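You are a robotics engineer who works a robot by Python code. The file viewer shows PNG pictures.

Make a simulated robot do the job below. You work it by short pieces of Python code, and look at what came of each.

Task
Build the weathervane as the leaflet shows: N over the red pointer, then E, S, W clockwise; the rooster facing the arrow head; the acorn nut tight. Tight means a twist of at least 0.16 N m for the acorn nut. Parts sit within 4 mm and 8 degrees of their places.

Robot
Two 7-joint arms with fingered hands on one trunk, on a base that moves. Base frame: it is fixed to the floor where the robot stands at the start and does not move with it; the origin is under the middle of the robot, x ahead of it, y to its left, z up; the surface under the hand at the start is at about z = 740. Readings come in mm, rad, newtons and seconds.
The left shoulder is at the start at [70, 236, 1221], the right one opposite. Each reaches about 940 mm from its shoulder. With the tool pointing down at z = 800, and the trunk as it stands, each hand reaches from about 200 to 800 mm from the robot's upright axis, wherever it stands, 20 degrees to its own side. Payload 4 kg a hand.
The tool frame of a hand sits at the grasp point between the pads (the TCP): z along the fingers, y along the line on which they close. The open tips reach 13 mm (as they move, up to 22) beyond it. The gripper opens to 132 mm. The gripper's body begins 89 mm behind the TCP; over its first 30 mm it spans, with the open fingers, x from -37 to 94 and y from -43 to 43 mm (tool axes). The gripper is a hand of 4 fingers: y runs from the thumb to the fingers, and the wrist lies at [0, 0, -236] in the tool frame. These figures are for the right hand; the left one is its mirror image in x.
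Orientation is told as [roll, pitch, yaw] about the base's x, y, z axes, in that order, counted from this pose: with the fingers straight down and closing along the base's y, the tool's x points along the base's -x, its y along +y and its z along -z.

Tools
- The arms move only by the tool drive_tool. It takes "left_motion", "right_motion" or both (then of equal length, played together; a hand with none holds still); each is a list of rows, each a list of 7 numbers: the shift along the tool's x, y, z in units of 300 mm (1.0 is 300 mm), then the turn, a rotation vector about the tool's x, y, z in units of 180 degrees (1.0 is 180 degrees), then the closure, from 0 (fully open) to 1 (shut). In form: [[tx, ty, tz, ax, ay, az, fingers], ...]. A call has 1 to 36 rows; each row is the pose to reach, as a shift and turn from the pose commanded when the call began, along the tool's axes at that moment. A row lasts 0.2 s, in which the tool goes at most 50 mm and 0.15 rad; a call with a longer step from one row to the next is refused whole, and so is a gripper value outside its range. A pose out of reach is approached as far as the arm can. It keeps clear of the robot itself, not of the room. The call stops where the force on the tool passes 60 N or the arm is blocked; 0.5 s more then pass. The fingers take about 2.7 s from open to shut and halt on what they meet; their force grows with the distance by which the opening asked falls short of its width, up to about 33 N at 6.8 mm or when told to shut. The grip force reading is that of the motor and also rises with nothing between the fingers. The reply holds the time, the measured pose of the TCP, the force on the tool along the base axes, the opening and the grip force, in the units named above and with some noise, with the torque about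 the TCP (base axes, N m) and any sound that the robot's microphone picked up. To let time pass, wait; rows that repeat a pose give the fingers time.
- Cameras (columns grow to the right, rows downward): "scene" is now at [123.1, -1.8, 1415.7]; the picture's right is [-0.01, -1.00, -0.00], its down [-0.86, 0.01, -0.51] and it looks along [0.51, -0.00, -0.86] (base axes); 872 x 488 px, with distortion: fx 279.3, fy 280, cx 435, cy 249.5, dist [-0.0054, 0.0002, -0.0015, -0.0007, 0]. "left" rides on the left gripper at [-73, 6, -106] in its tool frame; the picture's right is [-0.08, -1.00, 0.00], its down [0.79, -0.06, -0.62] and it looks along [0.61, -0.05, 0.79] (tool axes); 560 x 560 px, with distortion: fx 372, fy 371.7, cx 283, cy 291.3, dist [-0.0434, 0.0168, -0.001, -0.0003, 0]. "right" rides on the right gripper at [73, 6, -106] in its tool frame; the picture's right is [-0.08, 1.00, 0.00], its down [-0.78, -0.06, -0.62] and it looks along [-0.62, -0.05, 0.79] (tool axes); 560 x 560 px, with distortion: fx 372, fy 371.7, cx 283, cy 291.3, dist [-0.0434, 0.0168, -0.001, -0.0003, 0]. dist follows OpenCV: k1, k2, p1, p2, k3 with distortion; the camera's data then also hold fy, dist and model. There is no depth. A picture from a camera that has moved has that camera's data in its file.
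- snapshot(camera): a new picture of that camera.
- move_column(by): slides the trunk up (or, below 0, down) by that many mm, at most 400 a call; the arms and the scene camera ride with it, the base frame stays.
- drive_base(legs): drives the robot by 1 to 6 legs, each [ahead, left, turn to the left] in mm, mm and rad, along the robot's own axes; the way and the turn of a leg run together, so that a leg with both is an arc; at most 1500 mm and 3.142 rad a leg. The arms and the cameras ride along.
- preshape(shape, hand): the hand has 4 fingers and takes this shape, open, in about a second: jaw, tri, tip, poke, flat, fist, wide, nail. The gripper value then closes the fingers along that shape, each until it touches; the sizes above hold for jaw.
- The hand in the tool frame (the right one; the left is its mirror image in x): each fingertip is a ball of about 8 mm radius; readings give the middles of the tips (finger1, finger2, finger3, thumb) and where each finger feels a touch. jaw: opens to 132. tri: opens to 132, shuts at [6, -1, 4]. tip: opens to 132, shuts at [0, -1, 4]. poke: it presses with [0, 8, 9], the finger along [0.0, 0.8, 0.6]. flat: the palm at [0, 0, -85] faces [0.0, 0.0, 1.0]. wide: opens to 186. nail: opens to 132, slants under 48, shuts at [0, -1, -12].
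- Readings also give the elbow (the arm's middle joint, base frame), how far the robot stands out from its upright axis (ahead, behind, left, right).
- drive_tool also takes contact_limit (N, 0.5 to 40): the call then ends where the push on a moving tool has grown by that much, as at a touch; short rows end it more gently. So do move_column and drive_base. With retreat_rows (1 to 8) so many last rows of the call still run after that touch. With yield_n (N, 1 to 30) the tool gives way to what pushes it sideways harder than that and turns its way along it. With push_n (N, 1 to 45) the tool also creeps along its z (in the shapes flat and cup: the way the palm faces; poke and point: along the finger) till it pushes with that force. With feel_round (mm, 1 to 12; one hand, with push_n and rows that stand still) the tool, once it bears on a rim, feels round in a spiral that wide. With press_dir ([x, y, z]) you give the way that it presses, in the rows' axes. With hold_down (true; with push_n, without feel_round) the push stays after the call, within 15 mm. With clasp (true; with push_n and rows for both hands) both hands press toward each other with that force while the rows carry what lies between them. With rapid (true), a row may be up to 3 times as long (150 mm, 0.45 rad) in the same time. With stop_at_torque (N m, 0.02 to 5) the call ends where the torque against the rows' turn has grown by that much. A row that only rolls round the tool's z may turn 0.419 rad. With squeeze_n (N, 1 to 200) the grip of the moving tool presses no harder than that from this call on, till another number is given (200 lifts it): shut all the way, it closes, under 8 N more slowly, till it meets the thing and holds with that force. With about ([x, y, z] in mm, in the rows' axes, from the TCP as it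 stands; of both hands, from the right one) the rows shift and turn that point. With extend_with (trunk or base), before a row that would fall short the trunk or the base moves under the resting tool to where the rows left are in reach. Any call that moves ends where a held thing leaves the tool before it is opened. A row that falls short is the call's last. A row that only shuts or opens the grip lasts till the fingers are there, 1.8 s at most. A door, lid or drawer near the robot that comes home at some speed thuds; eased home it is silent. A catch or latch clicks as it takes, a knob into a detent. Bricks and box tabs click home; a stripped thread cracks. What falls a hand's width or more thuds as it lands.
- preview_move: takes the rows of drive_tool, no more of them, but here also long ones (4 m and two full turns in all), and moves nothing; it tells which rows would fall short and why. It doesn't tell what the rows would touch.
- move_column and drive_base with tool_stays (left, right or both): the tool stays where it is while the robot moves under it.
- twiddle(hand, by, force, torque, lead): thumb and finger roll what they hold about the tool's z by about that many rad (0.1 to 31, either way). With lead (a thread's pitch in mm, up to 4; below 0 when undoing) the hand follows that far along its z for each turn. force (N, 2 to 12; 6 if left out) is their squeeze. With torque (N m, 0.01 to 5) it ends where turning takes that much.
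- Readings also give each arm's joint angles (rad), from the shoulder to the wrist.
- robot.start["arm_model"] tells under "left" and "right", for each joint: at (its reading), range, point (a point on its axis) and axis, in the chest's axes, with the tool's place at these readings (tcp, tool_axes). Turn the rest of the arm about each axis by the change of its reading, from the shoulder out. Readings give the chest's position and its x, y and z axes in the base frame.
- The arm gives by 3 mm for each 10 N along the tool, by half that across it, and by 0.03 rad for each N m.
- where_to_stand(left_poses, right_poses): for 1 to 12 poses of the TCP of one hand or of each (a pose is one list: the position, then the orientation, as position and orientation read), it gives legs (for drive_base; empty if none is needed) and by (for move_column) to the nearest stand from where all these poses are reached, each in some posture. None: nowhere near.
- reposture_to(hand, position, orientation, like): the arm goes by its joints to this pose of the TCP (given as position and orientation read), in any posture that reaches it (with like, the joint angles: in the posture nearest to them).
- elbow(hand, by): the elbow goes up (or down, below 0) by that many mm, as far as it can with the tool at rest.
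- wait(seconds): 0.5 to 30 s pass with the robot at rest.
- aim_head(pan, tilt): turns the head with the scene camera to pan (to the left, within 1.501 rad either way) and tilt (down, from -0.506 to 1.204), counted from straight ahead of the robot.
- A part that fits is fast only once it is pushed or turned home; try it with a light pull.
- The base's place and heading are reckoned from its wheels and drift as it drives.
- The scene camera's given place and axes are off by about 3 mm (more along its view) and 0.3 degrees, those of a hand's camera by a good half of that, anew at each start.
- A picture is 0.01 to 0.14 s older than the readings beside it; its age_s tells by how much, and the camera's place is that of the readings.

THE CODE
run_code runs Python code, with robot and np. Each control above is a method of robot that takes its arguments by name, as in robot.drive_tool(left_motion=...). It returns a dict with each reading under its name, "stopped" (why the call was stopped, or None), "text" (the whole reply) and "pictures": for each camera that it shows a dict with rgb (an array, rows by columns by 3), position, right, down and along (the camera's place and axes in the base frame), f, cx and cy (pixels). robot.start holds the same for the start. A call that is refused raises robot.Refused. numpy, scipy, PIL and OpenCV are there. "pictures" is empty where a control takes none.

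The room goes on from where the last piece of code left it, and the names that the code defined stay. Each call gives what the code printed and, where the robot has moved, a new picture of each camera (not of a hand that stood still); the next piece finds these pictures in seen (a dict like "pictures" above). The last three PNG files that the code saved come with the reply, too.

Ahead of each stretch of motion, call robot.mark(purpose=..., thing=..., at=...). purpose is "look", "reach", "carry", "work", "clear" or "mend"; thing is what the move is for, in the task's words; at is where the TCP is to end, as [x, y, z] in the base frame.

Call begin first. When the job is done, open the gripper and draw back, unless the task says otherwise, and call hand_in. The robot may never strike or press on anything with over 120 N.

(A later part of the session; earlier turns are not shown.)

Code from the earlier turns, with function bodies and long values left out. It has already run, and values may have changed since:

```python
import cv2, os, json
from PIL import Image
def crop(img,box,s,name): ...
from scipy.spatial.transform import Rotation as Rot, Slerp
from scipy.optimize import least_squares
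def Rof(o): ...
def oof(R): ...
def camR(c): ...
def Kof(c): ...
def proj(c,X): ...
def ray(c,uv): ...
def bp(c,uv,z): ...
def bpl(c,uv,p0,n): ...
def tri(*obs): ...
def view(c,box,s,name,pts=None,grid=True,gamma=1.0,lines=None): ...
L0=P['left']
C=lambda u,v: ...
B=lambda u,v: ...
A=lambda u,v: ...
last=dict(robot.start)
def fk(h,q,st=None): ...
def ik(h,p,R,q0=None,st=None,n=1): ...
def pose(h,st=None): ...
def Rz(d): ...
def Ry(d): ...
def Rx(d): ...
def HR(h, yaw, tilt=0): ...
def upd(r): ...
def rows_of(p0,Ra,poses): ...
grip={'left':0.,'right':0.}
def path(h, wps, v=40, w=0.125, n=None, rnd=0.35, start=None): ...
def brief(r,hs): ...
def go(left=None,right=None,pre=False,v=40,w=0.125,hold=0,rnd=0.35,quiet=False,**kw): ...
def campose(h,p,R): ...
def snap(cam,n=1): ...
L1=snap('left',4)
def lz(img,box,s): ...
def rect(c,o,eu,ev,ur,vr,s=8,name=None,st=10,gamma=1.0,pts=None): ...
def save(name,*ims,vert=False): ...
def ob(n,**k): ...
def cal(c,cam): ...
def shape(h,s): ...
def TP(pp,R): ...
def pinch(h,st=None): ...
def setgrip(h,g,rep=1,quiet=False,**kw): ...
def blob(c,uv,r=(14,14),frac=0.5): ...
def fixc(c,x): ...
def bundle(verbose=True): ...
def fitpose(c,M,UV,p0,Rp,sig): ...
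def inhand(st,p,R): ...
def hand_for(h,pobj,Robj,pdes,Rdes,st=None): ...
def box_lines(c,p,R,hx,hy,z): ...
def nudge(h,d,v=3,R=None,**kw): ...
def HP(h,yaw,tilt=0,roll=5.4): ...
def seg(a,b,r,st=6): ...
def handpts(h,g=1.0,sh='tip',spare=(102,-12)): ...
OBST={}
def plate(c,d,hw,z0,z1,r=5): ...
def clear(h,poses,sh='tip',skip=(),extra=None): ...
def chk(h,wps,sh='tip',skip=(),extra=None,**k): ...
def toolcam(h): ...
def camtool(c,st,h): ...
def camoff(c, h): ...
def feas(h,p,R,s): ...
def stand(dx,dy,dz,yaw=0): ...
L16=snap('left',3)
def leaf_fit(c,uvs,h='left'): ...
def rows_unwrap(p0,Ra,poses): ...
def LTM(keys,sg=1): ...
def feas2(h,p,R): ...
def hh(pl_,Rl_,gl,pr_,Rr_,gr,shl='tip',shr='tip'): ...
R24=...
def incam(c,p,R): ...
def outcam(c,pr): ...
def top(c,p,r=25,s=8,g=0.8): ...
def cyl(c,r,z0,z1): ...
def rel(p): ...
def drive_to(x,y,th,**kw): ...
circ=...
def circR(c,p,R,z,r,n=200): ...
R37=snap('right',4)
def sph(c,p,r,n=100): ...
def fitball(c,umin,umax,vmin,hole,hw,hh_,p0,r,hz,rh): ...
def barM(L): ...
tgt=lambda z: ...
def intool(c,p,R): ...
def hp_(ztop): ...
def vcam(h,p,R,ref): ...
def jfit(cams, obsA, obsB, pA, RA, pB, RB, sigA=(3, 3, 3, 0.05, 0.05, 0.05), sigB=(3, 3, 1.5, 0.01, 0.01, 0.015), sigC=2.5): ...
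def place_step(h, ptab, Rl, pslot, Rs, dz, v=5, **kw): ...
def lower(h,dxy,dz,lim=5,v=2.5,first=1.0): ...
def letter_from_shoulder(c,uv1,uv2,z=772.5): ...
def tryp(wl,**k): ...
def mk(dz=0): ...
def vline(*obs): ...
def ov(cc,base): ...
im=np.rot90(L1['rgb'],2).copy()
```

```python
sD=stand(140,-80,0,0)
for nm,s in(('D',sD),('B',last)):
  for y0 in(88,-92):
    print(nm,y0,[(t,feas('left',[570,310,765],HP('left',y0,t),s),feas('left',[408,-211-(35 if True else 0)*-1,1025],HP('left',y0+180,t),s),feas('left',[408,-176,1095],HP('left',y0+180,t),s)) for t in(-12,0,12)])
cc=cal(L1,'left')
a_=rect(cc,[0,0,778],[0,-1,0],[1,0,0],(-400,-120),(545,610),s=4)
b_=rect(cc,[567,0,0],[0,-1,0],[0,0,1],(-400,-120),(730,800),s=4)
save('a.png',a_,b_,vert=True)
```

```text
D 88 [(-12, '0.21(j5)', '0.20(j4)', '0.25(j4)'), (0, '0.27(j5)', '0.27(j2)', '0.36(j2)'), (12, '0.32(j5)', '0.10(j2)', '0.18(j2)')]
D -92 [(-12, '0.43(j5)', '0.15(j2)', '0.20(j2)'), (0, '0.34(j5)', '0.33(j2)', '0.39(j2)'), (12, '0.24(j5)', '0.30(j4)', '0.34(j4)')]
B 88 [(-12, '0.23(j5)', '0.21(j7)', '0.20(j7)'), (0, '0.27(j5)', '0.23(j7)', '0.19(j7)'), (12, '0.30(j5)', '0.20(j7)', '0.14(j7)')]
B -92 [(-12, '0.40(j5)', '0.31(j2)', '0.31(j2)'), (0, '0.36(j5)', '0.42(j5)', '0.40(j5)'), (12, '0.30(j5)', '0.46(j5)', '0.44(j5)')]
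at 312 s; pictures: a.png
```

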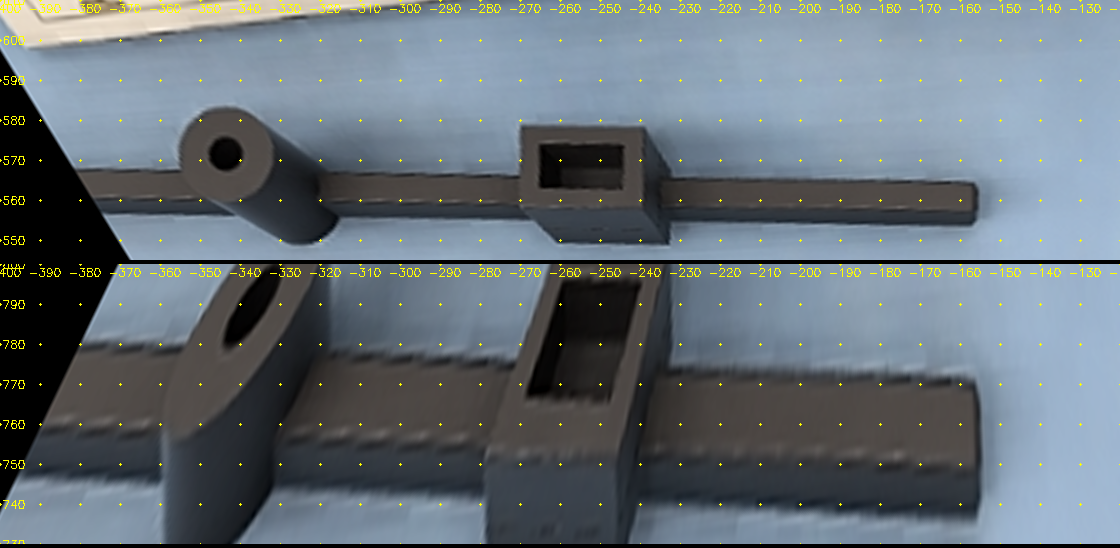

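```python
p,R=pose('left')
wl=[(p+[0,8,46],R,0.8),(np.array([420,35,975.]),HP('left',87,4),0.72)]
chk('left',wl,'tip',skip=('Ep',))
robot.mark(purpose='clear',thing='letter E',at=[420,35,975])
go(left=wl,v=35)
robot.mark(purpose='reach',thing='black spacer',at=[666,-367,1004])
drive_to(140,-80,0.0)
S70=snap('scene',3); R70=snap('right',3)
```

```text
clear {'barG': (20, 0)}
left p [420.2  35.9 976.9] o [ 5.61  3.95 86.97] F [0.1, 0.5, -0.4] T [-0.01, 0.02, 0.02] w 36.1 g 0.1 q [ 2.15  0.79 -2.04  2.18 -1.26  0.4  -0.21]
  | left joints allow a turn about the tool's z of: [2.793, -3.142]
left p [559.7 113.2 976.8] o [ 5.33  3.9  90.47] F [-0.2, 0.3, 0.4] T [-0.02, 0.0, -0.01] w 36.1 g 0.0 q [ 2.15  0.79 -2.04  2.19 -1.26  0.4  -0.21]
right p [ 666.7 -370.4 1004.6] o [  5.56 -44.12 103.42] F [1.5, 0.1, 0.2] T [-0.03, 0.01, 0.02] w 130.9 g 0.1 q [ 2.06  0.88 -2.31  1.4  -1.14  1.13 -1.28]
[141.8, -84.2, -0.003]
at 316 s; pictures: scene, right, left
```

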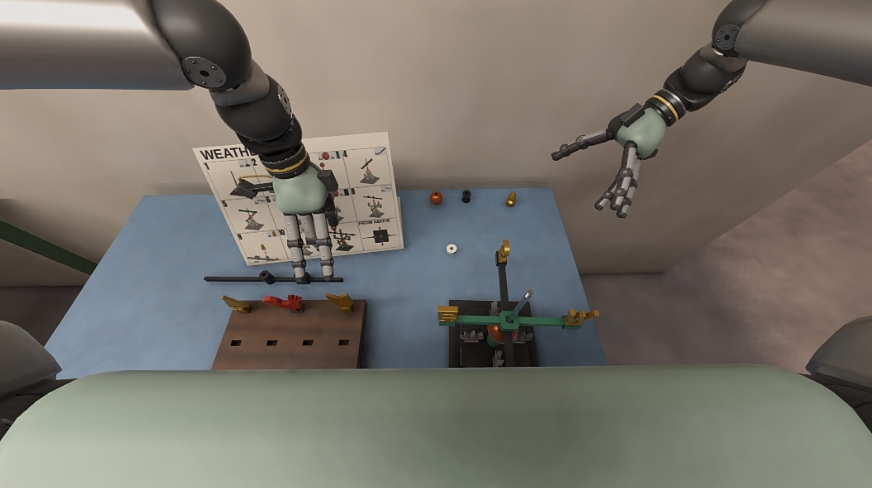

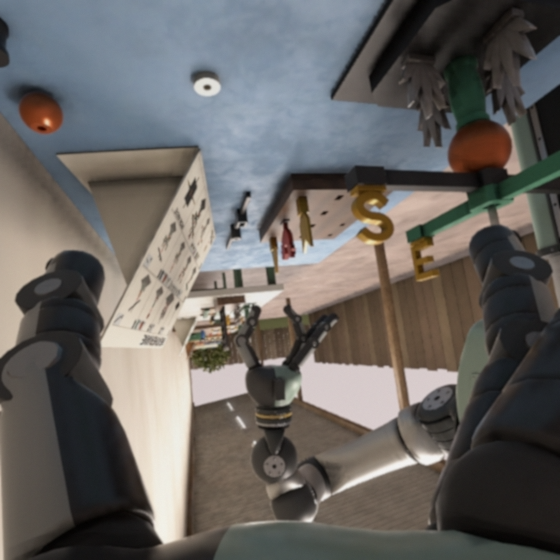

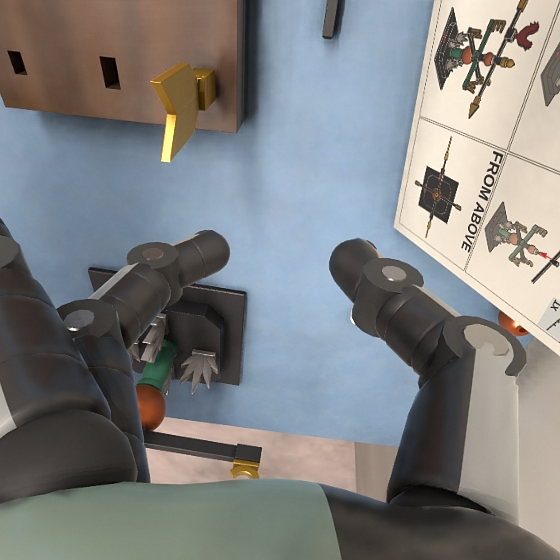

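```python
cs=cal(S70,'scene')
a_=view(S70,(420,180,530,260),8,'a.png',pts=proj(cs,[[841.5,-179.8,769.5],[832,-87,777.6],[660.7,-127.6,749.4],[822.5,-315.5,791.6]]))
RSp=HP('right',52,35)
sp=np.array([841.5,-179.8,760]); back=np.array([-np.cos(np.radians(52)),-np.sin(np.radians(52)),0])
wr=[(np.array([770,-270,900.]),HP('right',70,38),0.4),(TP(sp+back*22+[0,0,42],RSp),RSp,0.66)]
chk('right',wr+[(TP(sp,RSp),RSp,0.68)],'tip',skip=('spacer',)); r=go(right=wr+[(TP(sp,RSp),RSp,0.68)],pre=True)
if 'every row' in r['text']:
    robot.mark(purpose='reach',thing='black spacer',at=[float(v) for v in wr[-1][0]])
    go(right=wr,v=38,w=0.12)
    R71=snap('right',3); c=cal(R71,'right')
    view(R71,(220,120,350,270),6,'b.png',gamma=0.6,lines=[circ(c,[841.5,-179.8,769.5],12),circ(c,[841.5,-179.8,740],12)])
```

```text
clear {'table': (3, 37)}
11 rows: every row is in reach
right fingertips at the last pose, as now bent (base frame): [[741.0, -144.0, 768.0], [781.0, -136.0, 765.0], [765.0, -114.0, 794.0], [902.0, -223.0, 755.0]]
right p [ 825.7 -198.9  804.8] o [  5.39 -35.07  52.02] F [-0.7, -0.7, -0.5] T [0.02, 0.03, 0.01] w 47.4 g 0.2 q [ 1.43  0.62 -1.85  1.32 -0.61  0.18 -0.18]
  | right joints allow a turn about the tool's z of: [4.014, -3.142]
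at 319 s; pictures: scene, right, a.png, b.png
```

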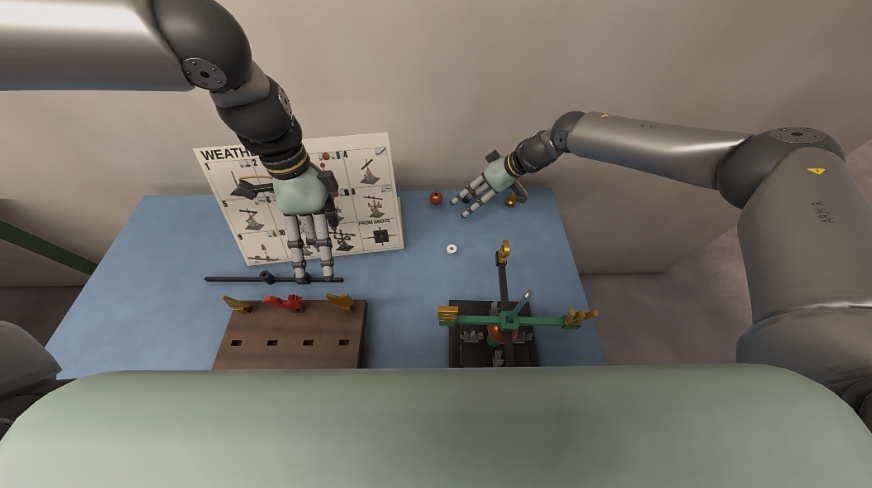

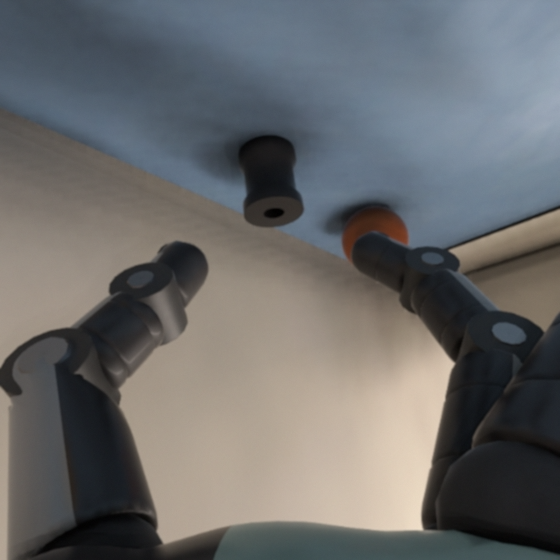

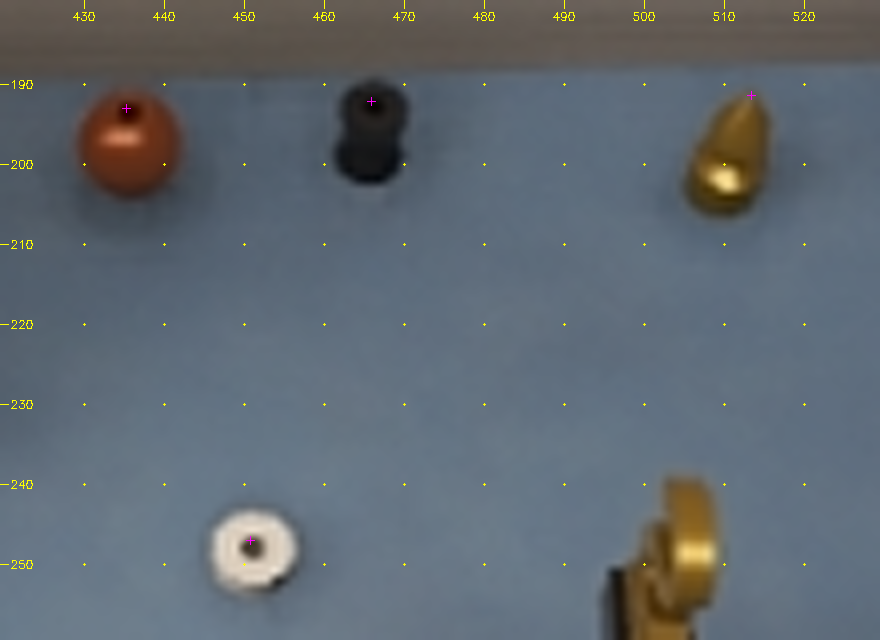

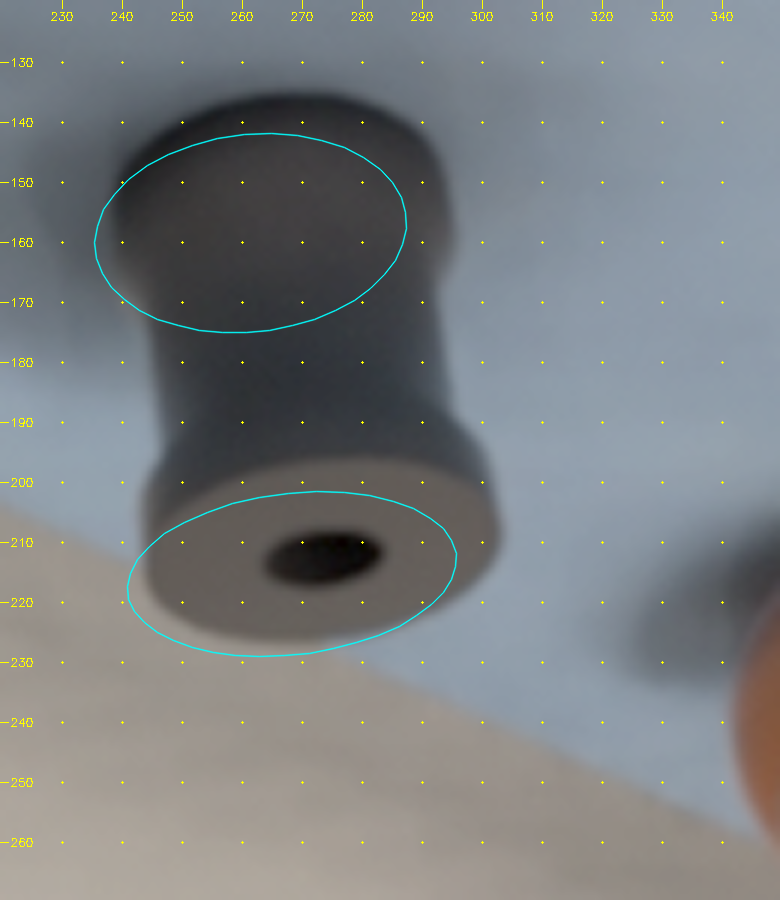

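```python
def fitcyl(c,top,bore,bot,p0,r0,H0,R0_=np.eye(3),sz=1.5,sr=1.0,sH=1.0,sa=0.01,rb=4.3):
    # top=(umin,umax,vmin,vmax); bore=(uc,vc); bot=(umin,umax,vmin) ; None entries are skipped; p = top centre
    def f(x):
        R=Rot.from_rotvec([x[5],x[6],0]).as_matrix()@R0_; t=circR(c,x[:3],R,0,x[3]); b=circR(c,x[:3],R,-x[4],x[3]); h=circR(c,x[:3],R,0,rb)
        m=[t[:,0].min(),t[:,0].max(),t[:,1].min(),t[:,1].max(),*((h.max(0)+h.min(0))/2),b[:,0].min(),b[:,0].max(),b[:,1].min()]
        o=[(a-b_)/0.4 for a,b_ in zip(m,[*top,*bore,*bot]) if b_ is not None]
        return np.r_[o,(x[:2]-p0[:2])/10,(x[2]-p0[2])/sz,(x[3]-r0)/sr,(x[4]-H0)/sH,x[5:]/sa]
    s=least_squares(f,np.r_[p0,r0,H0,0,0]); x=s.x; R=Rot.from_rotvec([x[5],x[6],0]).as_matrix()@R0_
    print('top',x[:3],'r,H',x[3:5],'axis',R[:,2],'res',np.round(s.fun[:-7]*0.4,1)); return x[:3],R,x[3],x[4]
off=camoff(R71,'right'); print(off)
pS_,RS_,rS,HS=fitcyl(c,(243.5,303.3,195.8,226.5),(273.4,212.7),(238,295,135),np.array([840,-180,770.]),13,30)
```

```text
[ 1.06 -0.59  0.9 ]
top [ 837.86 -180.58  769.6 ] r,H [12.92 29.66] axis [ 0. -0.  1.] res [-0.1  0.1  0.2  0.2  0.1 -0.4  0.  -0.2 -0. ]
at 319 s; pictures: none, as the robot has not moved
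```

```python
sp=np.r_[pS_[:2],757.0]+off
robot.mark(purpose='reach',thing='black spacer',at=[float(v) for v in TP(sp,RSp)])
go(right=[(TP(sp+back*6+[0,0,16],RSp),RSp,0.68),(TP(sp,RSp),RSp,0.70)],v=16)
R72=snap('right',3); c=cal(R72,'right'); pc=pinch('right')-camoff(R72,'right'); print(pc,last['right_fingertips'])
view(R72,(190,190,370,330),5,'b.png',gamma=0.6,lines=[circ(c,pS_,13),circ(c,pS_-[0,0,29.7],13)],pts=proj(c,pc))
```

```text
right p [ 837.4 -182.3  762.7] o [  5.39 -35.07  52.08] F [0.0, 0.6, -0.4] T [-0.04, -0.01, -0.03] w 38.8 g 0.1 q [ 1.36  0.52 -1.86  1.17 -0.56  0.21 -0.22]
  | right joints allow a turn about the tool's z of: [5.061, -3.316]
[ 839.04 -181.91  759.14] [[22.9, 102.5, -11.9], [-0.1, 26.5, 4.5], [-22.7, 102.3, -11.4], [-0.4, -29.3, 3.6]]
at 320 s; pictures: scene, right, b.png
```

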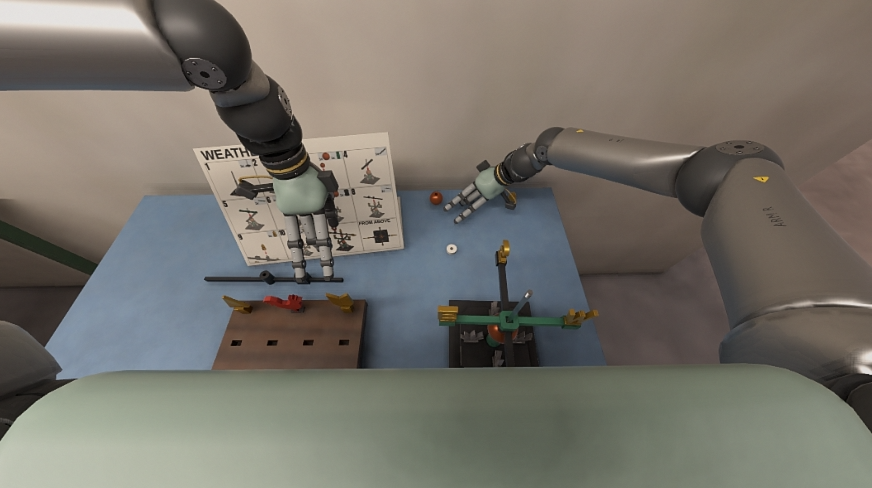

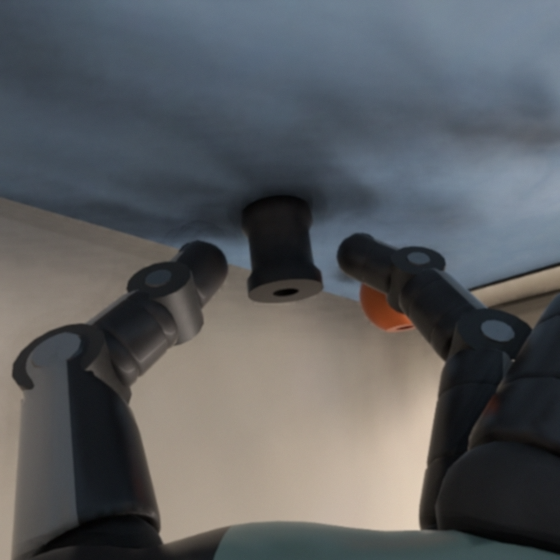

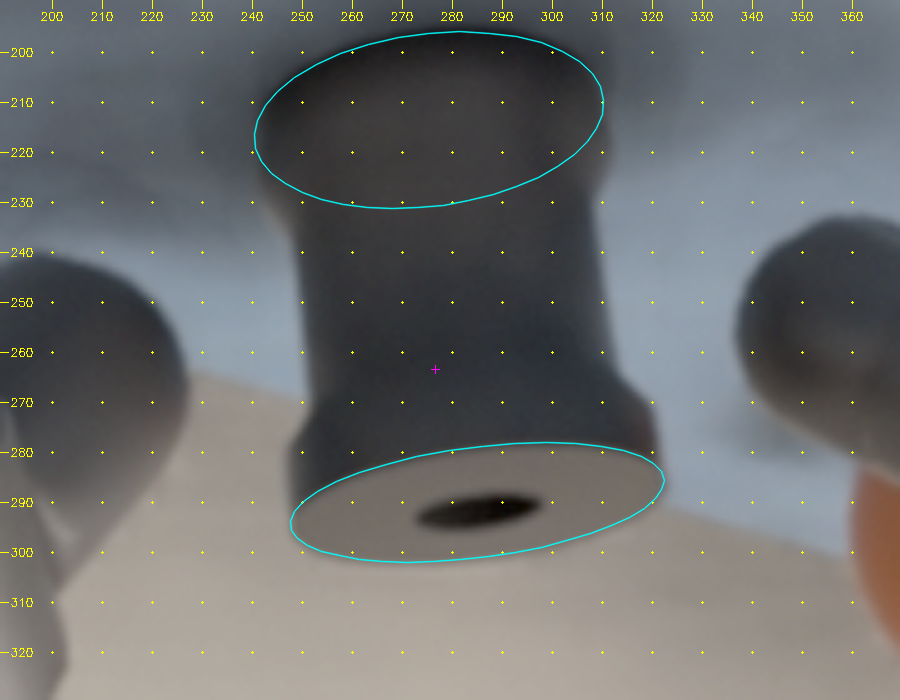

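```python
p,R=pose('right'); d=R.T@np.array([0.2,0.25,-2.0])/300
r=upd(robot.drive_tool(right_motion=[[*d,0,0,0,0.76]]+[[*d,0,0,0,0.92]]*3,squeeze_n=14)); grip['right']=0.92; brief(r,['right']); print(last['right_fingertips'])
R73=snap('right',3); c=cal(R73,'right'); pc=pinch('right')-camoff(R73,'right'); print(pc)
view(R73,(190,190,370,330),5,'b.png',gamma=0.6,pts=proj(c,pc))
```

```text
right p [ 836.7 -182.   760.9] o [  5.39 -35.07  52.08] F [0.3, 1.0, -0.1] T [-0.01, 0.02, -0.01] w 21.6 g 14.2 q [ 1.35  0.52 -1.86  1.17 -0.56  0.21 -0.22]
  | right_touch: [-, [-0.7, 12.0, 3.8], -, [-0.5, -13.0, 4.3]]
  | right joints allow a turn about the tool's z of: [5.061, -3.316]
[[22.8, 85.0, 0.9], [0.0, 17.4, 3.6], [-22.9, 88.0, 0.3], [0.0, -20.0, 3.3]]
[ 839.26 -181.02  757.99]
at 322 s; pictures: scene, right, b.png
```

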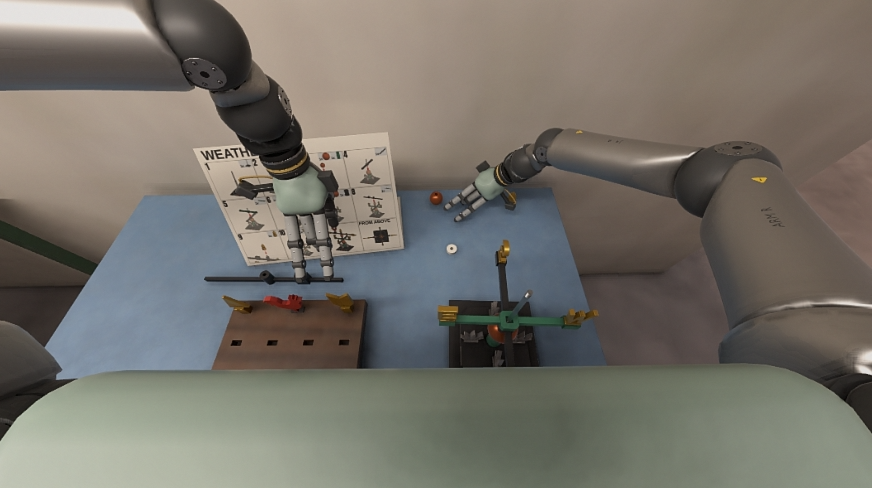

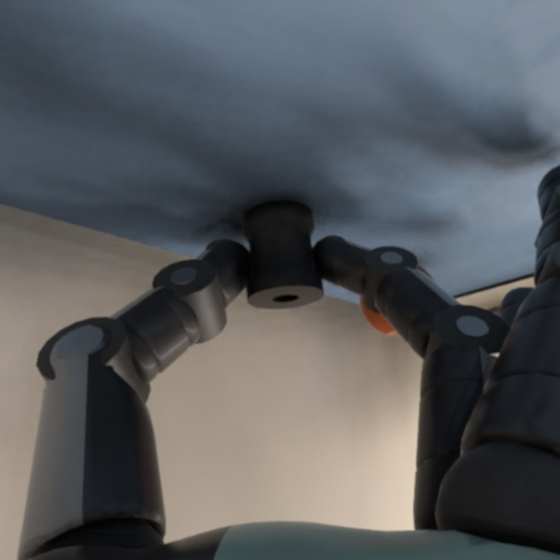

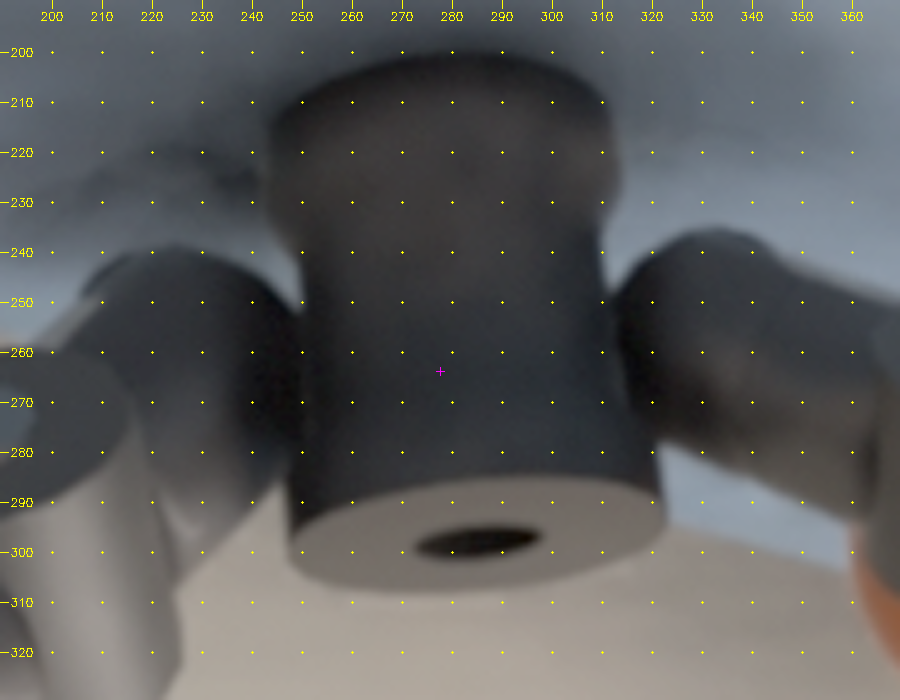

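```python
pS_,RS_,rS,HS=fitcyl(c,(247.3,323,284.5,308),(285.2,298.2),(243,313,200),pS_,12.92,29.7,sr=0.05,sH=0.2,sa=0.03)
spin=incam(c,pS_,RS_); off=camoff(R73,'right')
view(S70,(495,280,545,335),14,'a.png',pts=proj(cs,[[408.2,-212.3,1050.7],[408.2,-212.3,922.7]]))
print(bp(cs,(509.5,318.5),922.7))
RODd=np.array([406.0,-213.0])
def round_target(h,ptop,Robj,H,bottom,dyaw):
    # hand pose that puts the part upright with its bottom centre at 'bottom', turned by dyaw about the vertical
    z=Robj[:,2]; ax=np.cross(z,[0,0,1.]); D=Rz(dyaw)@Rot.from_rotvec(ax*np.arcsin(np.linalg.norm(ax))/max(np.linalg.norm(ax),1e-9)).as_matrix()
    p,R=pose(h); pb=ptop-H*z
    return np.array(bottom,float)+D@(p-pb),D@R
pd,Rd=round_target('right',pS_+off,RS_,29.7,np.r_[RODd,1050.7+16],81)
print(pd,np.degrees(oof(Rd)))
p,R=pose('right'); OBST.pop('spacer',None)
wr=[(p+[-3,-3,45],R,0.92),(np.array([720,-200,960.]),HP('right',75,35),0.92),(np.array([520,-225,1092.]),HP('right',120,35),0.92),(pd+[25,-8,6],Rd,0.92),(pd,Rd,0.92)]
chk('right',wr+[(pd-[0,0,144],Rd,0.92)],'tip'); r=go(right=wr+[(pd-[0,0,144],Rd,0.92)],v=34,w=0.11,pre=True)
```

```text
top [ 837.73 -181.07  770.91] r,H [12.89 29.91] axis [ 0.02 -0.03  1.  ] res [-0.1  0.1  0.2  0.2  0.  -0.8 -0.4  0.3  0.3]
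[ 408.03 -213.53  922.7 ]
[ 407.24 -213.53 1086.42] [  3.04 -34.05 134.41]
clear {'table': (5, 0), 'rod': (-1, 63), 'barB': (21, 75), 'barG': (5, 75), 'Wp': (1, 75)}
24 rows: every row is in reach
right fingertips at the last pose, as now bent (base frame): [[363.0, -286.0, 932.0], [395.0, -223.0, 939.0], [334.0, -262.0, 958.0], [421.0, -197.0, 938.0]]
at 322 s; pictures: scene, a.png
```

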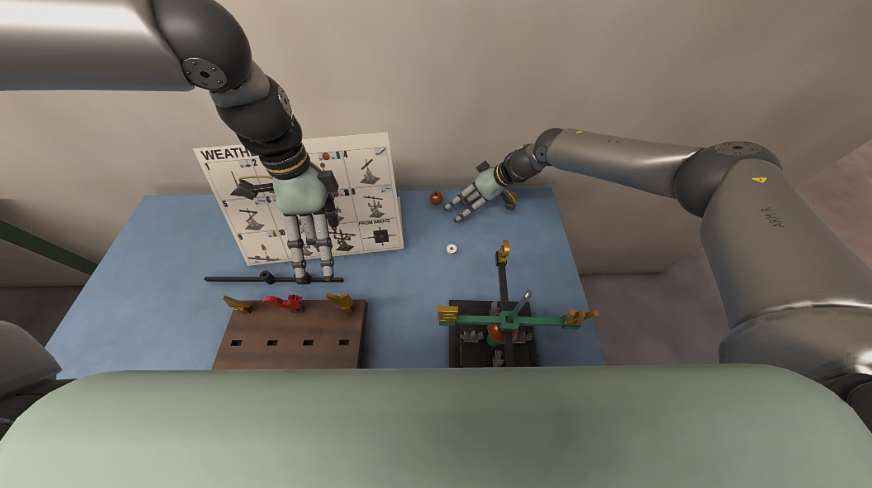

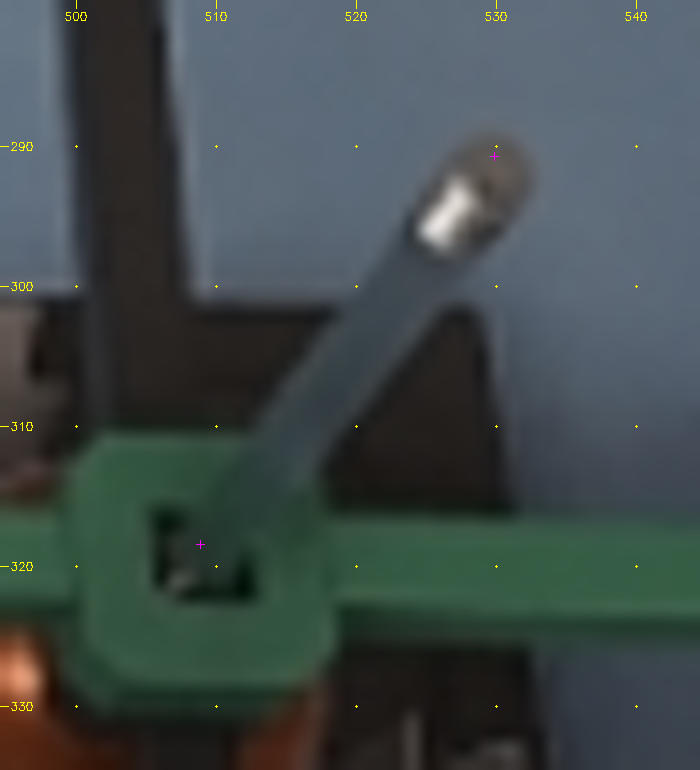

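```python
for dy in(60,64,68,72,76):
    a_,b_=round_target('right',pS_+off,RS_,29.7,np.r_[408.2,-212.3,922.7],dy)
    print(dy,np.degrees(oof(b_))[2],clear('right',[(a_+[0,0,z],b_,g) for z in(0,10,30) for g in(0.78,0.65)],'tip'),feas('right',a_,b_,last),feas('right',a_+[0,0,144],b_,last))
```

```text
60 113.41030913759265 {'rod': (9, 4), 'barB': (21, 0), 'barG': (12, 0), 'Wp': (19, 1)} 0.00(j4) X3
64 117.41030913759265 {'rod': (9, 4), 'barB': (21, 0), 'barG': (11, 0), 'Wp': (15, 0)} 0.02(j4) 0.01(j4)
68 121.41030913759269 {'rod': (9, 4), 'barB': (22, 0), 'barG': (10, 0), 'Wp': (12, 1)} 0.05(j4) 0.03(j4)
72 125.41030913759263 {'rod': (9, 4), 'barB': (22, 0), 'barG': (10, 0), 'Wp': (9, 1)} 0.07(j4) 0.06(j4)
76 129.41030913759263 {'rod': (9, 4), 'barB': (23, 0), 'barG': (9, 0), 'Wp': (5, 0)} 0.09(j4) 0.08(j4)
at 322 s; pictures: none, as the robot has not moved
```

```python
RODd=np.array([407.0,-212.8])
pd,Rd=round_target('right',pS_+off,RS_,29.7,np.r_[RODd,1050.7+14],72)
p,R=pose('right')
wr=[(p+[-3,-3,45],R,0.92),(np.array([720,-200,960.]),HP('right',75,35),0.92),(np.array([520,-225,1090.]),HP('right',116,35),0.92),(pd+[25,-8,6],Rd,0.92),(pd,Rd,0.92)]
r=go(right=wr+[(pd-[0,0,144],Rd,0.92)],v=34,w=0.11,pre=True)
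if 'every row' in r['text']:
    robot.mark(purpose='carry',thing='black spacer',at=[float(v) for v in pd])
    go(right=wr,v=34,w=0.11)
    R74=snap('right',3); S74=snap('scene',4)
    view(R74,(220,70,350,320),4,'a.png',gamma=0.6)
    view(S74,(500,255,570,335),11,'b.png',gamma=0.7)
```

```text
24 rows: every row is in reach
right fingertips at the last pose, as now bent (base frame): [[353.0, -278.0, 930.0], [394.0, -221.0, 937.0], [328.0, -249.0, 956.0], [424.0, -199.0, 936.0]]
right p [ 408.5 -212.1 1081.7] o [  3.15 -33.63 124.79] F [-0.4, 0.2, -1.0] T [0.0, -0.02, -0.02] w 21.5 g 14.0 q [ 2.14  1.1  -1.68  2.48 -1.07  0.88 -0.49]
  | right_touch: [-, [-1.2, 12.3, 3.9], -, [-1.5, -12.8, 3.8]]
  | right joints allow a turn about the tool's z of: [3.491, -2.443]
at 326 s; pictures: scene, right, a.png, b.png
```

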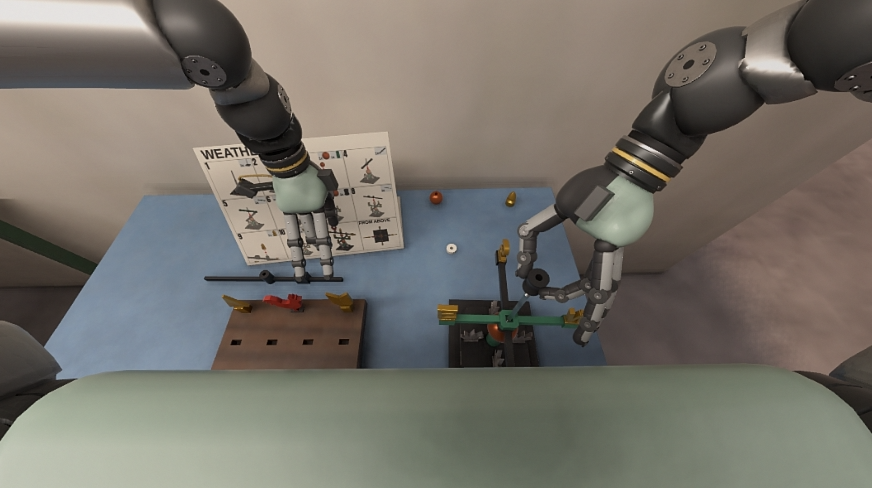

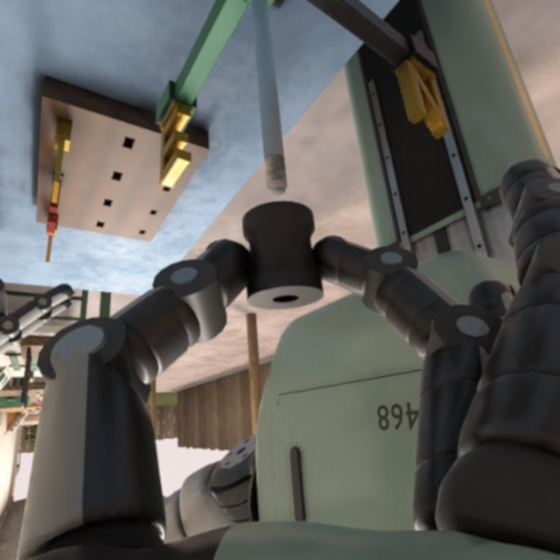

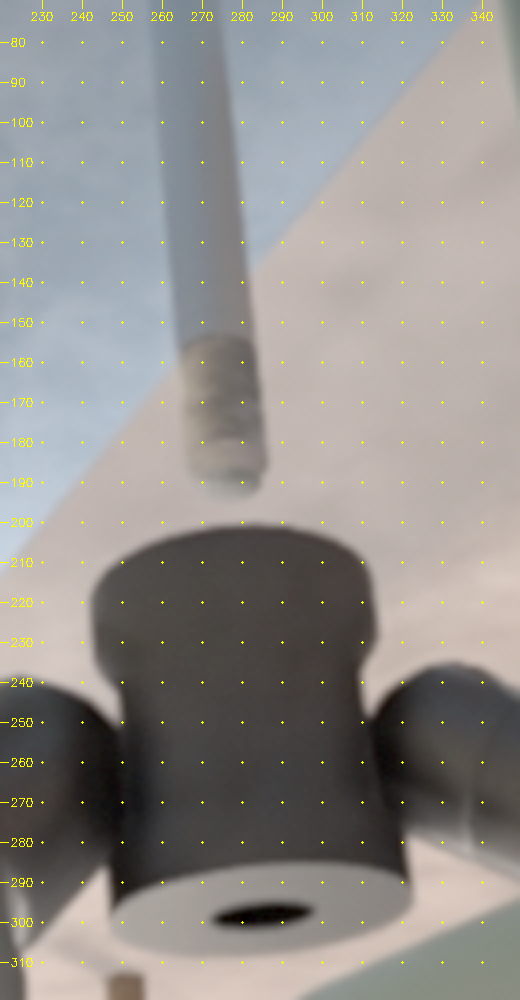

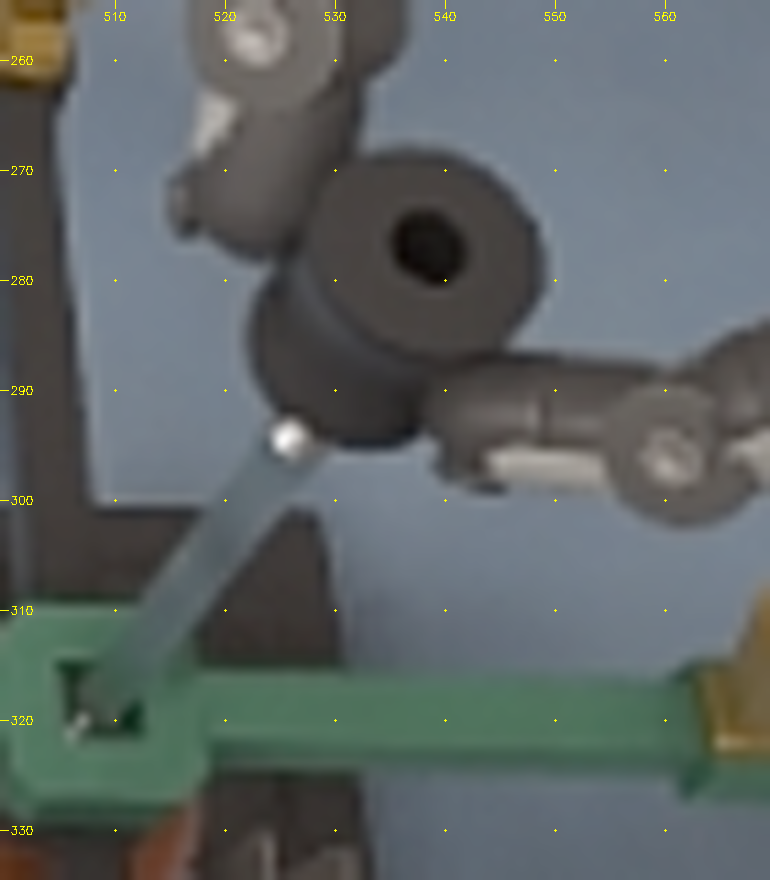

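```python
def edges(c,v,u0,u1,ch=None,rows=2):
    im=c['rgb'].astype(float)[int(v)-rows:int(v)+rows+1,u0:u1+1]
    out=[]
    for row in im:
        g=np.linalg.norm(np.diff(row,axis=0),axis=1); g=np.convolve(g,[.25,.5,.25],'same'); m=len(g)//2; e=[]
        for a_,b_ in((0,m-2),(m+2,len(g))):
            i=a_+np.argmax(g[a_:b_]); i=min(max(i,2),len(g)-3); w=g[i-2:i+3]-g[i-2:i+3].min(); e.append(u0+0.5+i+(w*np.arange(-2,3)).sum()/w.sum())
        out.append(e)
    return np.mean(out,0)
c=cal(R74,'right'); cs=cal(S74,'scene')
for v,u in((30,261),(60,264),(100,268),(125,271),(148,273),(165,275),(182,276)): e=edges(R74,v,u-17,u+17); print(v,e,e.mean(),np.ptp(e))
for v,u in((298,524),(303,520),(306,518)): e=edges(S74,v,u-8,u+8,rows=1); print(v,e,e.mean(),np.ptp(e))
a_=view(R74,(255,170,300,205),14,None,gamma=0.8); b_=view(R74,(235,190,335,315),6,None,gamma=0.6); save('a.png',a_,b_)
```

```text
30 [255.69 269.17] 262.429342126785 13.482199663786446
60 [255.68 273.2 ] 264.43964346084874 17.51346212862086
100 [259.02 277.86] 268.44195183459317 18.844664791638934
125 [260.93 280.46] 270.6960218406125 19.534329108072825
148 [262.89 282.87] 272.88106842746305 19.986867817781672
165 [265.76 284.53] 275.1436642587231 18.776689135988875
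182 [266.07 286.33] 276.19992284110685 20.26689308475011
298 [520.53 527.65] 524.0902076899839 7.11312687374766
303 [516.68 523.64] 520.1574124740787 6.964188312588021
306 [514.65 521.42] 518.0344971179302 6.76914479117363
at 326 s; pictures: a.png
```

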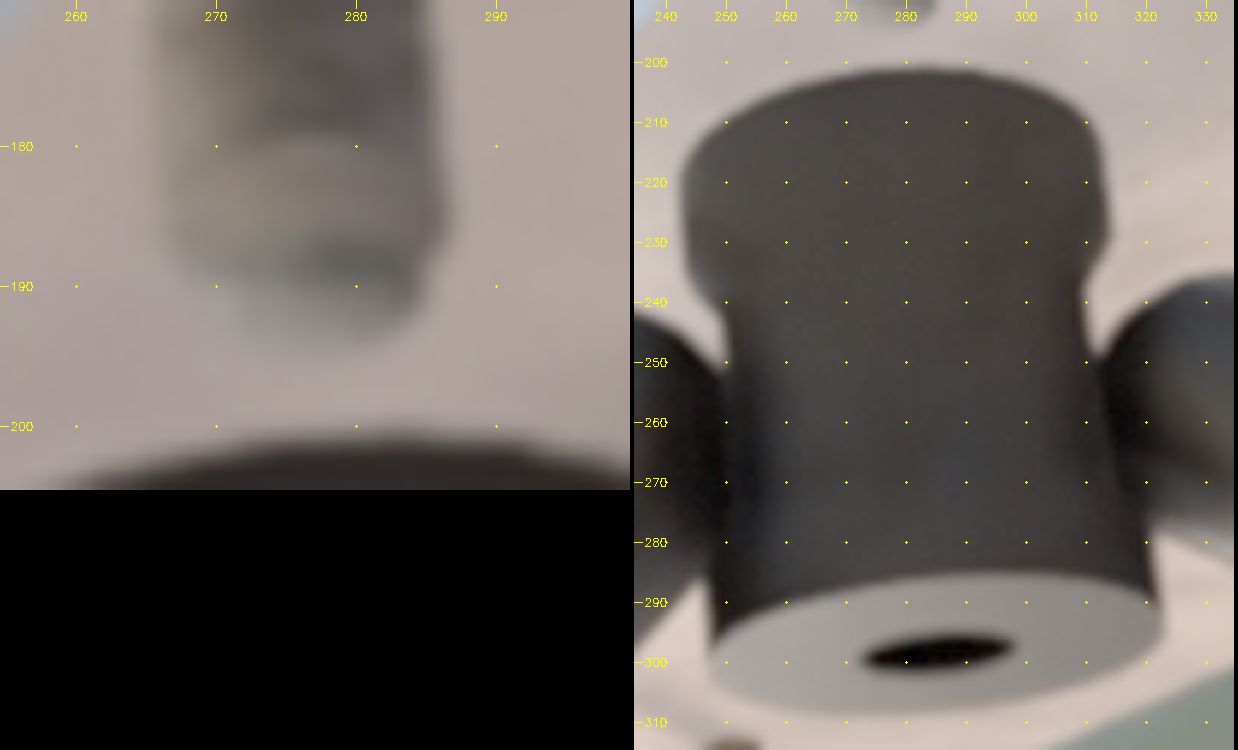

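```python
def ext(t): return dict(u0=t[:,0].min(),u1=t[:,0].max(),v0=t[:,1].min(),v1=t[:,1].max(),uc=(t[:,0].min()+t[:,0].max())/2,vc=(t[:,1].min()+t[:,1].max())/2)
def rodfit(cams,rings,rodline,rodpts,p0,R0_,rod0,sa=0.05,spheres=(),sigC=3.,sz=1.5,verbose=True):
    # rings: (cam,z,r,{feature:value}); rodline: (cam,u,v); rodpts: (cam,dz from top,uv); spheres: (cam,z,r,{..})
    n=len(cams)
    def un(x): return x[:3],Rot.from_rotvec([x[3],x[4],0]).as_matrix()@R0_,x[5:8],[np.zeros(3)]+[x[8+3*i:11+3*i] for i in range(n-1)]
    def f(x):
        p,R,rod,d=un(x); o=[]
        for i,z,r,ft in rings:
            e=ext(circR(cams[i],p+d[i],R,z,r)); o+=[e[k]-v for k,v in ft.items()]
        for i,z,r,ft in spheres:
            e=ext(sph(cams[i],p+d[i]+R[:,2]*z,r,300)); o+=[e[k]-v for k,v in ft.items()]
        for i,u,v in rodline:
            L=proj(cams[i],rod+d[i]+np.outer(np.linspace(-200,20,45),[0,0,1.])); k=np.argsort(L[:,1]); o.append(np.interp(v,L[k,1],L[k,0])-u)
        for i,dz,uv in rodpts: o+=list(proj(cams[i],rod+d[i]+[0,0,dz])[0]-uv)
        return np.r_[np.array(o)/0.35,(x[:3]-p0)/5,x[3:5]/sa,(x[5:8]-rod0)/[4,4,sz],x[8:]/sigC]
    s=least_squares(f,np.r_[p0,0,0,rod0,np.zeros(3*(n-1))]); p,R,rod,d=un(s.x)
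    k=len(s.fun)-8-3*(n-1); print('res',np.round(s.fun[:k]*0.35,1).tolist())
    print('part',p,'axis',np.round(np.degrees(R[:2,2]),1),'rod',rod,'shift',d[1:]); 
    C=np.linalg.inv(s.jac.T@s.jac); J=np.zeros((2,len(s.x))); J[0,0]=J[1,1]=1;J[0,5]=J[1,6]=-1; print('sd',np.sqrt(np.diag(J@C@J.T)))
    return p,R,rod
q=outcam(c,spin)
R0s=Rot.align_vectors([q[1][:,2]],[[0,0,1.]])[0].as_matrix()
rings=[(0,0,12.92,dict(u0=247.2,u1=323,v0=285,v1=308.7)),(0,0,4.3,dict(uc=285.2,vc=298.3)),(0,-29.7,12.92,dict(u0=242.3,v0=200.8)),(0,-25,12.92,dict(u1=314)),
       (1,0,12.92,dict(u1=549,v0=267.8)),(1,0,4.3,dict(uc=538.5,vc=277)),(1,-29.7,12.92,dict(u0=522,v1=295.5))]
rl=[(0,264.45,60),(0,268.4,100),(0,270.7,125),(0,272.9,148),(0,276.2,182),(1,524.1,298),(1,520.15,303),(1,518.0,306)]
pt,Rt,rod=rodfit([c,cs],rings,rl,[(0,0,(277.2,191.3)),(1,0,(529.3,291)),(1,-128,(508.8,318.2))],q[0],R0s,np.r_[RODd,1050.7])
pb=pt-29.7*Rt[:,2]; print('bottom - rodtop',pb-rod,camoff(R74,'right'))
```

```text
res [-0.2, 0.1, 0.1, -0.0, -0.1, -0.4, -0.3, 0.4, 0.4, 0.2, 0.0, 0.2, 0.2, -0.1, 0.1, -0.1, -0.1, 0.0, 0.1, 0.2, -0.2, -0.0, -0.1, 0.1, -0.0, 0.1, -0.3, -0.2, 0.2]
part [ 406.6  -211.72 1093.56] axis [-0.2  0. ] rod [ 405.84 -212.18 1051.43] shift [array([ 1.69,  0.04, -2.14])]
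sd [0.25 0.34]
bottom - rodtop [ 0.87  0.43 12.43] [ 0.6   0.4  -1.23]
at 326 s; pictures: none, as the robot has not moved
```

```python
p,R=pose('right'); d=np.r_[-(pb-rod)[:2],0]
robot.mark(purpose='carry',thing='black spacer',at=[float(v) for v in p+d-[0,0,141]])
go(right=[(p+d-[0,0,5],R,0.92),(p+d-[0,0,42],R,0.92)],v=4.5,rnd=0.2,contact_limit=3)
R75=snap('right',3); view(R75,(220,130,350,350),4,'a.png',gamma=0.6)
```

```text
right p [ 408.9 -213.2 1046.6] o [  3.21 -33.75 124.79] F [1.1, -1.8, -0.6] T [0.0, -0.04, -0.01] w 20.9 g 14.0 q [ 2.06  1.1  -1.72  2.49 -1.07  0.78 -0.54]
STOPPED stopped in row 11 (right hand): the force on the tool changed by as much as was asked; the commanded pose now lies on the row's line, as far along as the tool got
  | right_touch: [-, [0.5, 12.9, 4.2], -, [-0.9, -13.6, 4.8]]
  | right joints allow a turn about the tool's z of: [3.491, -2.443]
  | stopped in row 11 (right hand): the force on the tool changed by as much as was asked; the commanded pose now lies on the row's line, as far along as the tool got
at 329 s; pictures: scene, right, a.png
```

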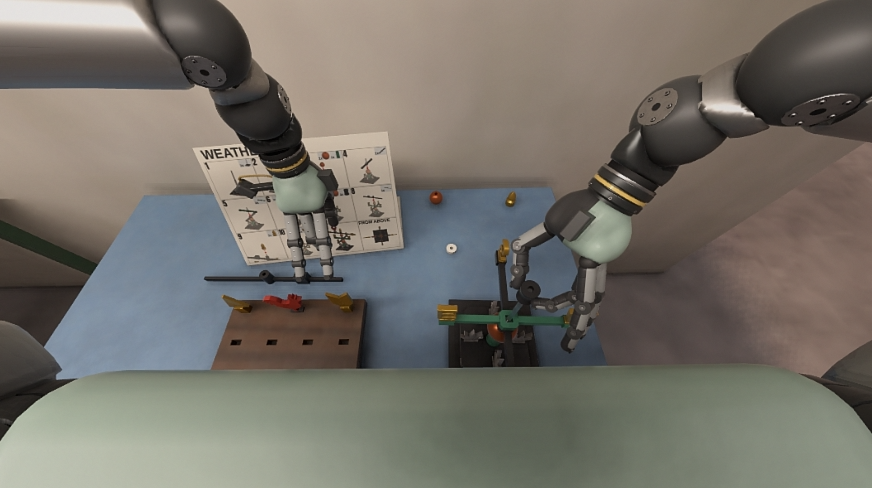

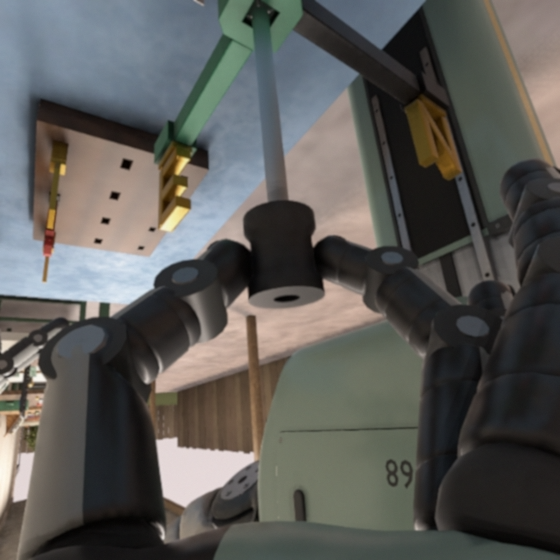

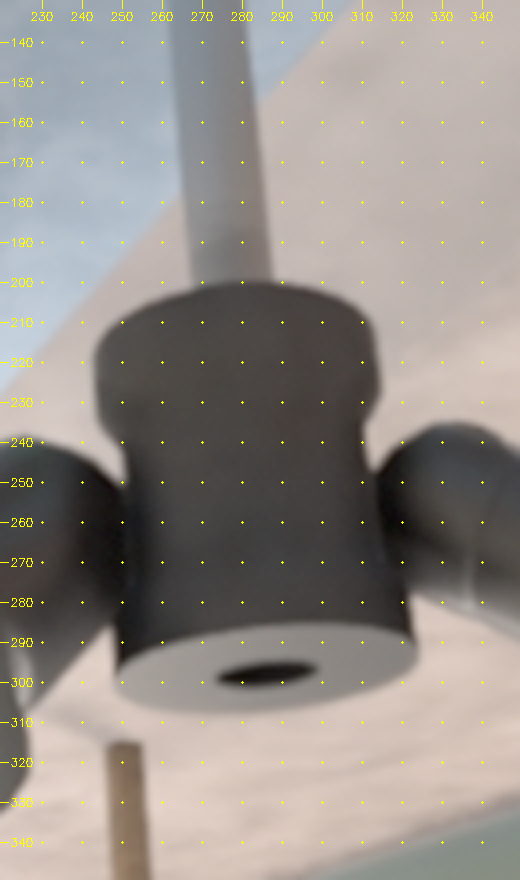

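```python
p,R=pose('right'); d=np.array([0.4,-0.6,0])
go(right=[(p+d-[0,0,8],R,0.92),(p+d-[0,0,111],R,0.92)],v=6,rnd=0.2,contact_limit=6)
R76=snap('right',3); view(R76,(180,110,390,350),4,'a.png',gamma=0.6)
```

```text
right p [ 409.2 -213.   942.3] o [  3.27 -33.86 124.68] F [0.6, -2.6, 0.6] T [-0.04, 0.01, -0.01] w 20.7 g 14.1 q [ 1.83  1.06 -1.89  2.46 -1.02  0.46 -0.72]
STOPPED stopped in row 21 (right hand): the force on the tool changed by as much as was asked; the commanded pose now lies on the row's line, as far along as the tool got
  | right_touch: [-, [0.1, 12.5, 4.1], -, [-1.3, -12.6, 4.2]]
  | right joints allow a turn about the tool's z of: [3.665, -2.269]
  | stopped in row 21 (right hand): the force on the tool changed by as much as was asked; the commanded pose now lies on the row's line, as far along as the tool got
at 334 s; pictures: scene, right, a.png
```

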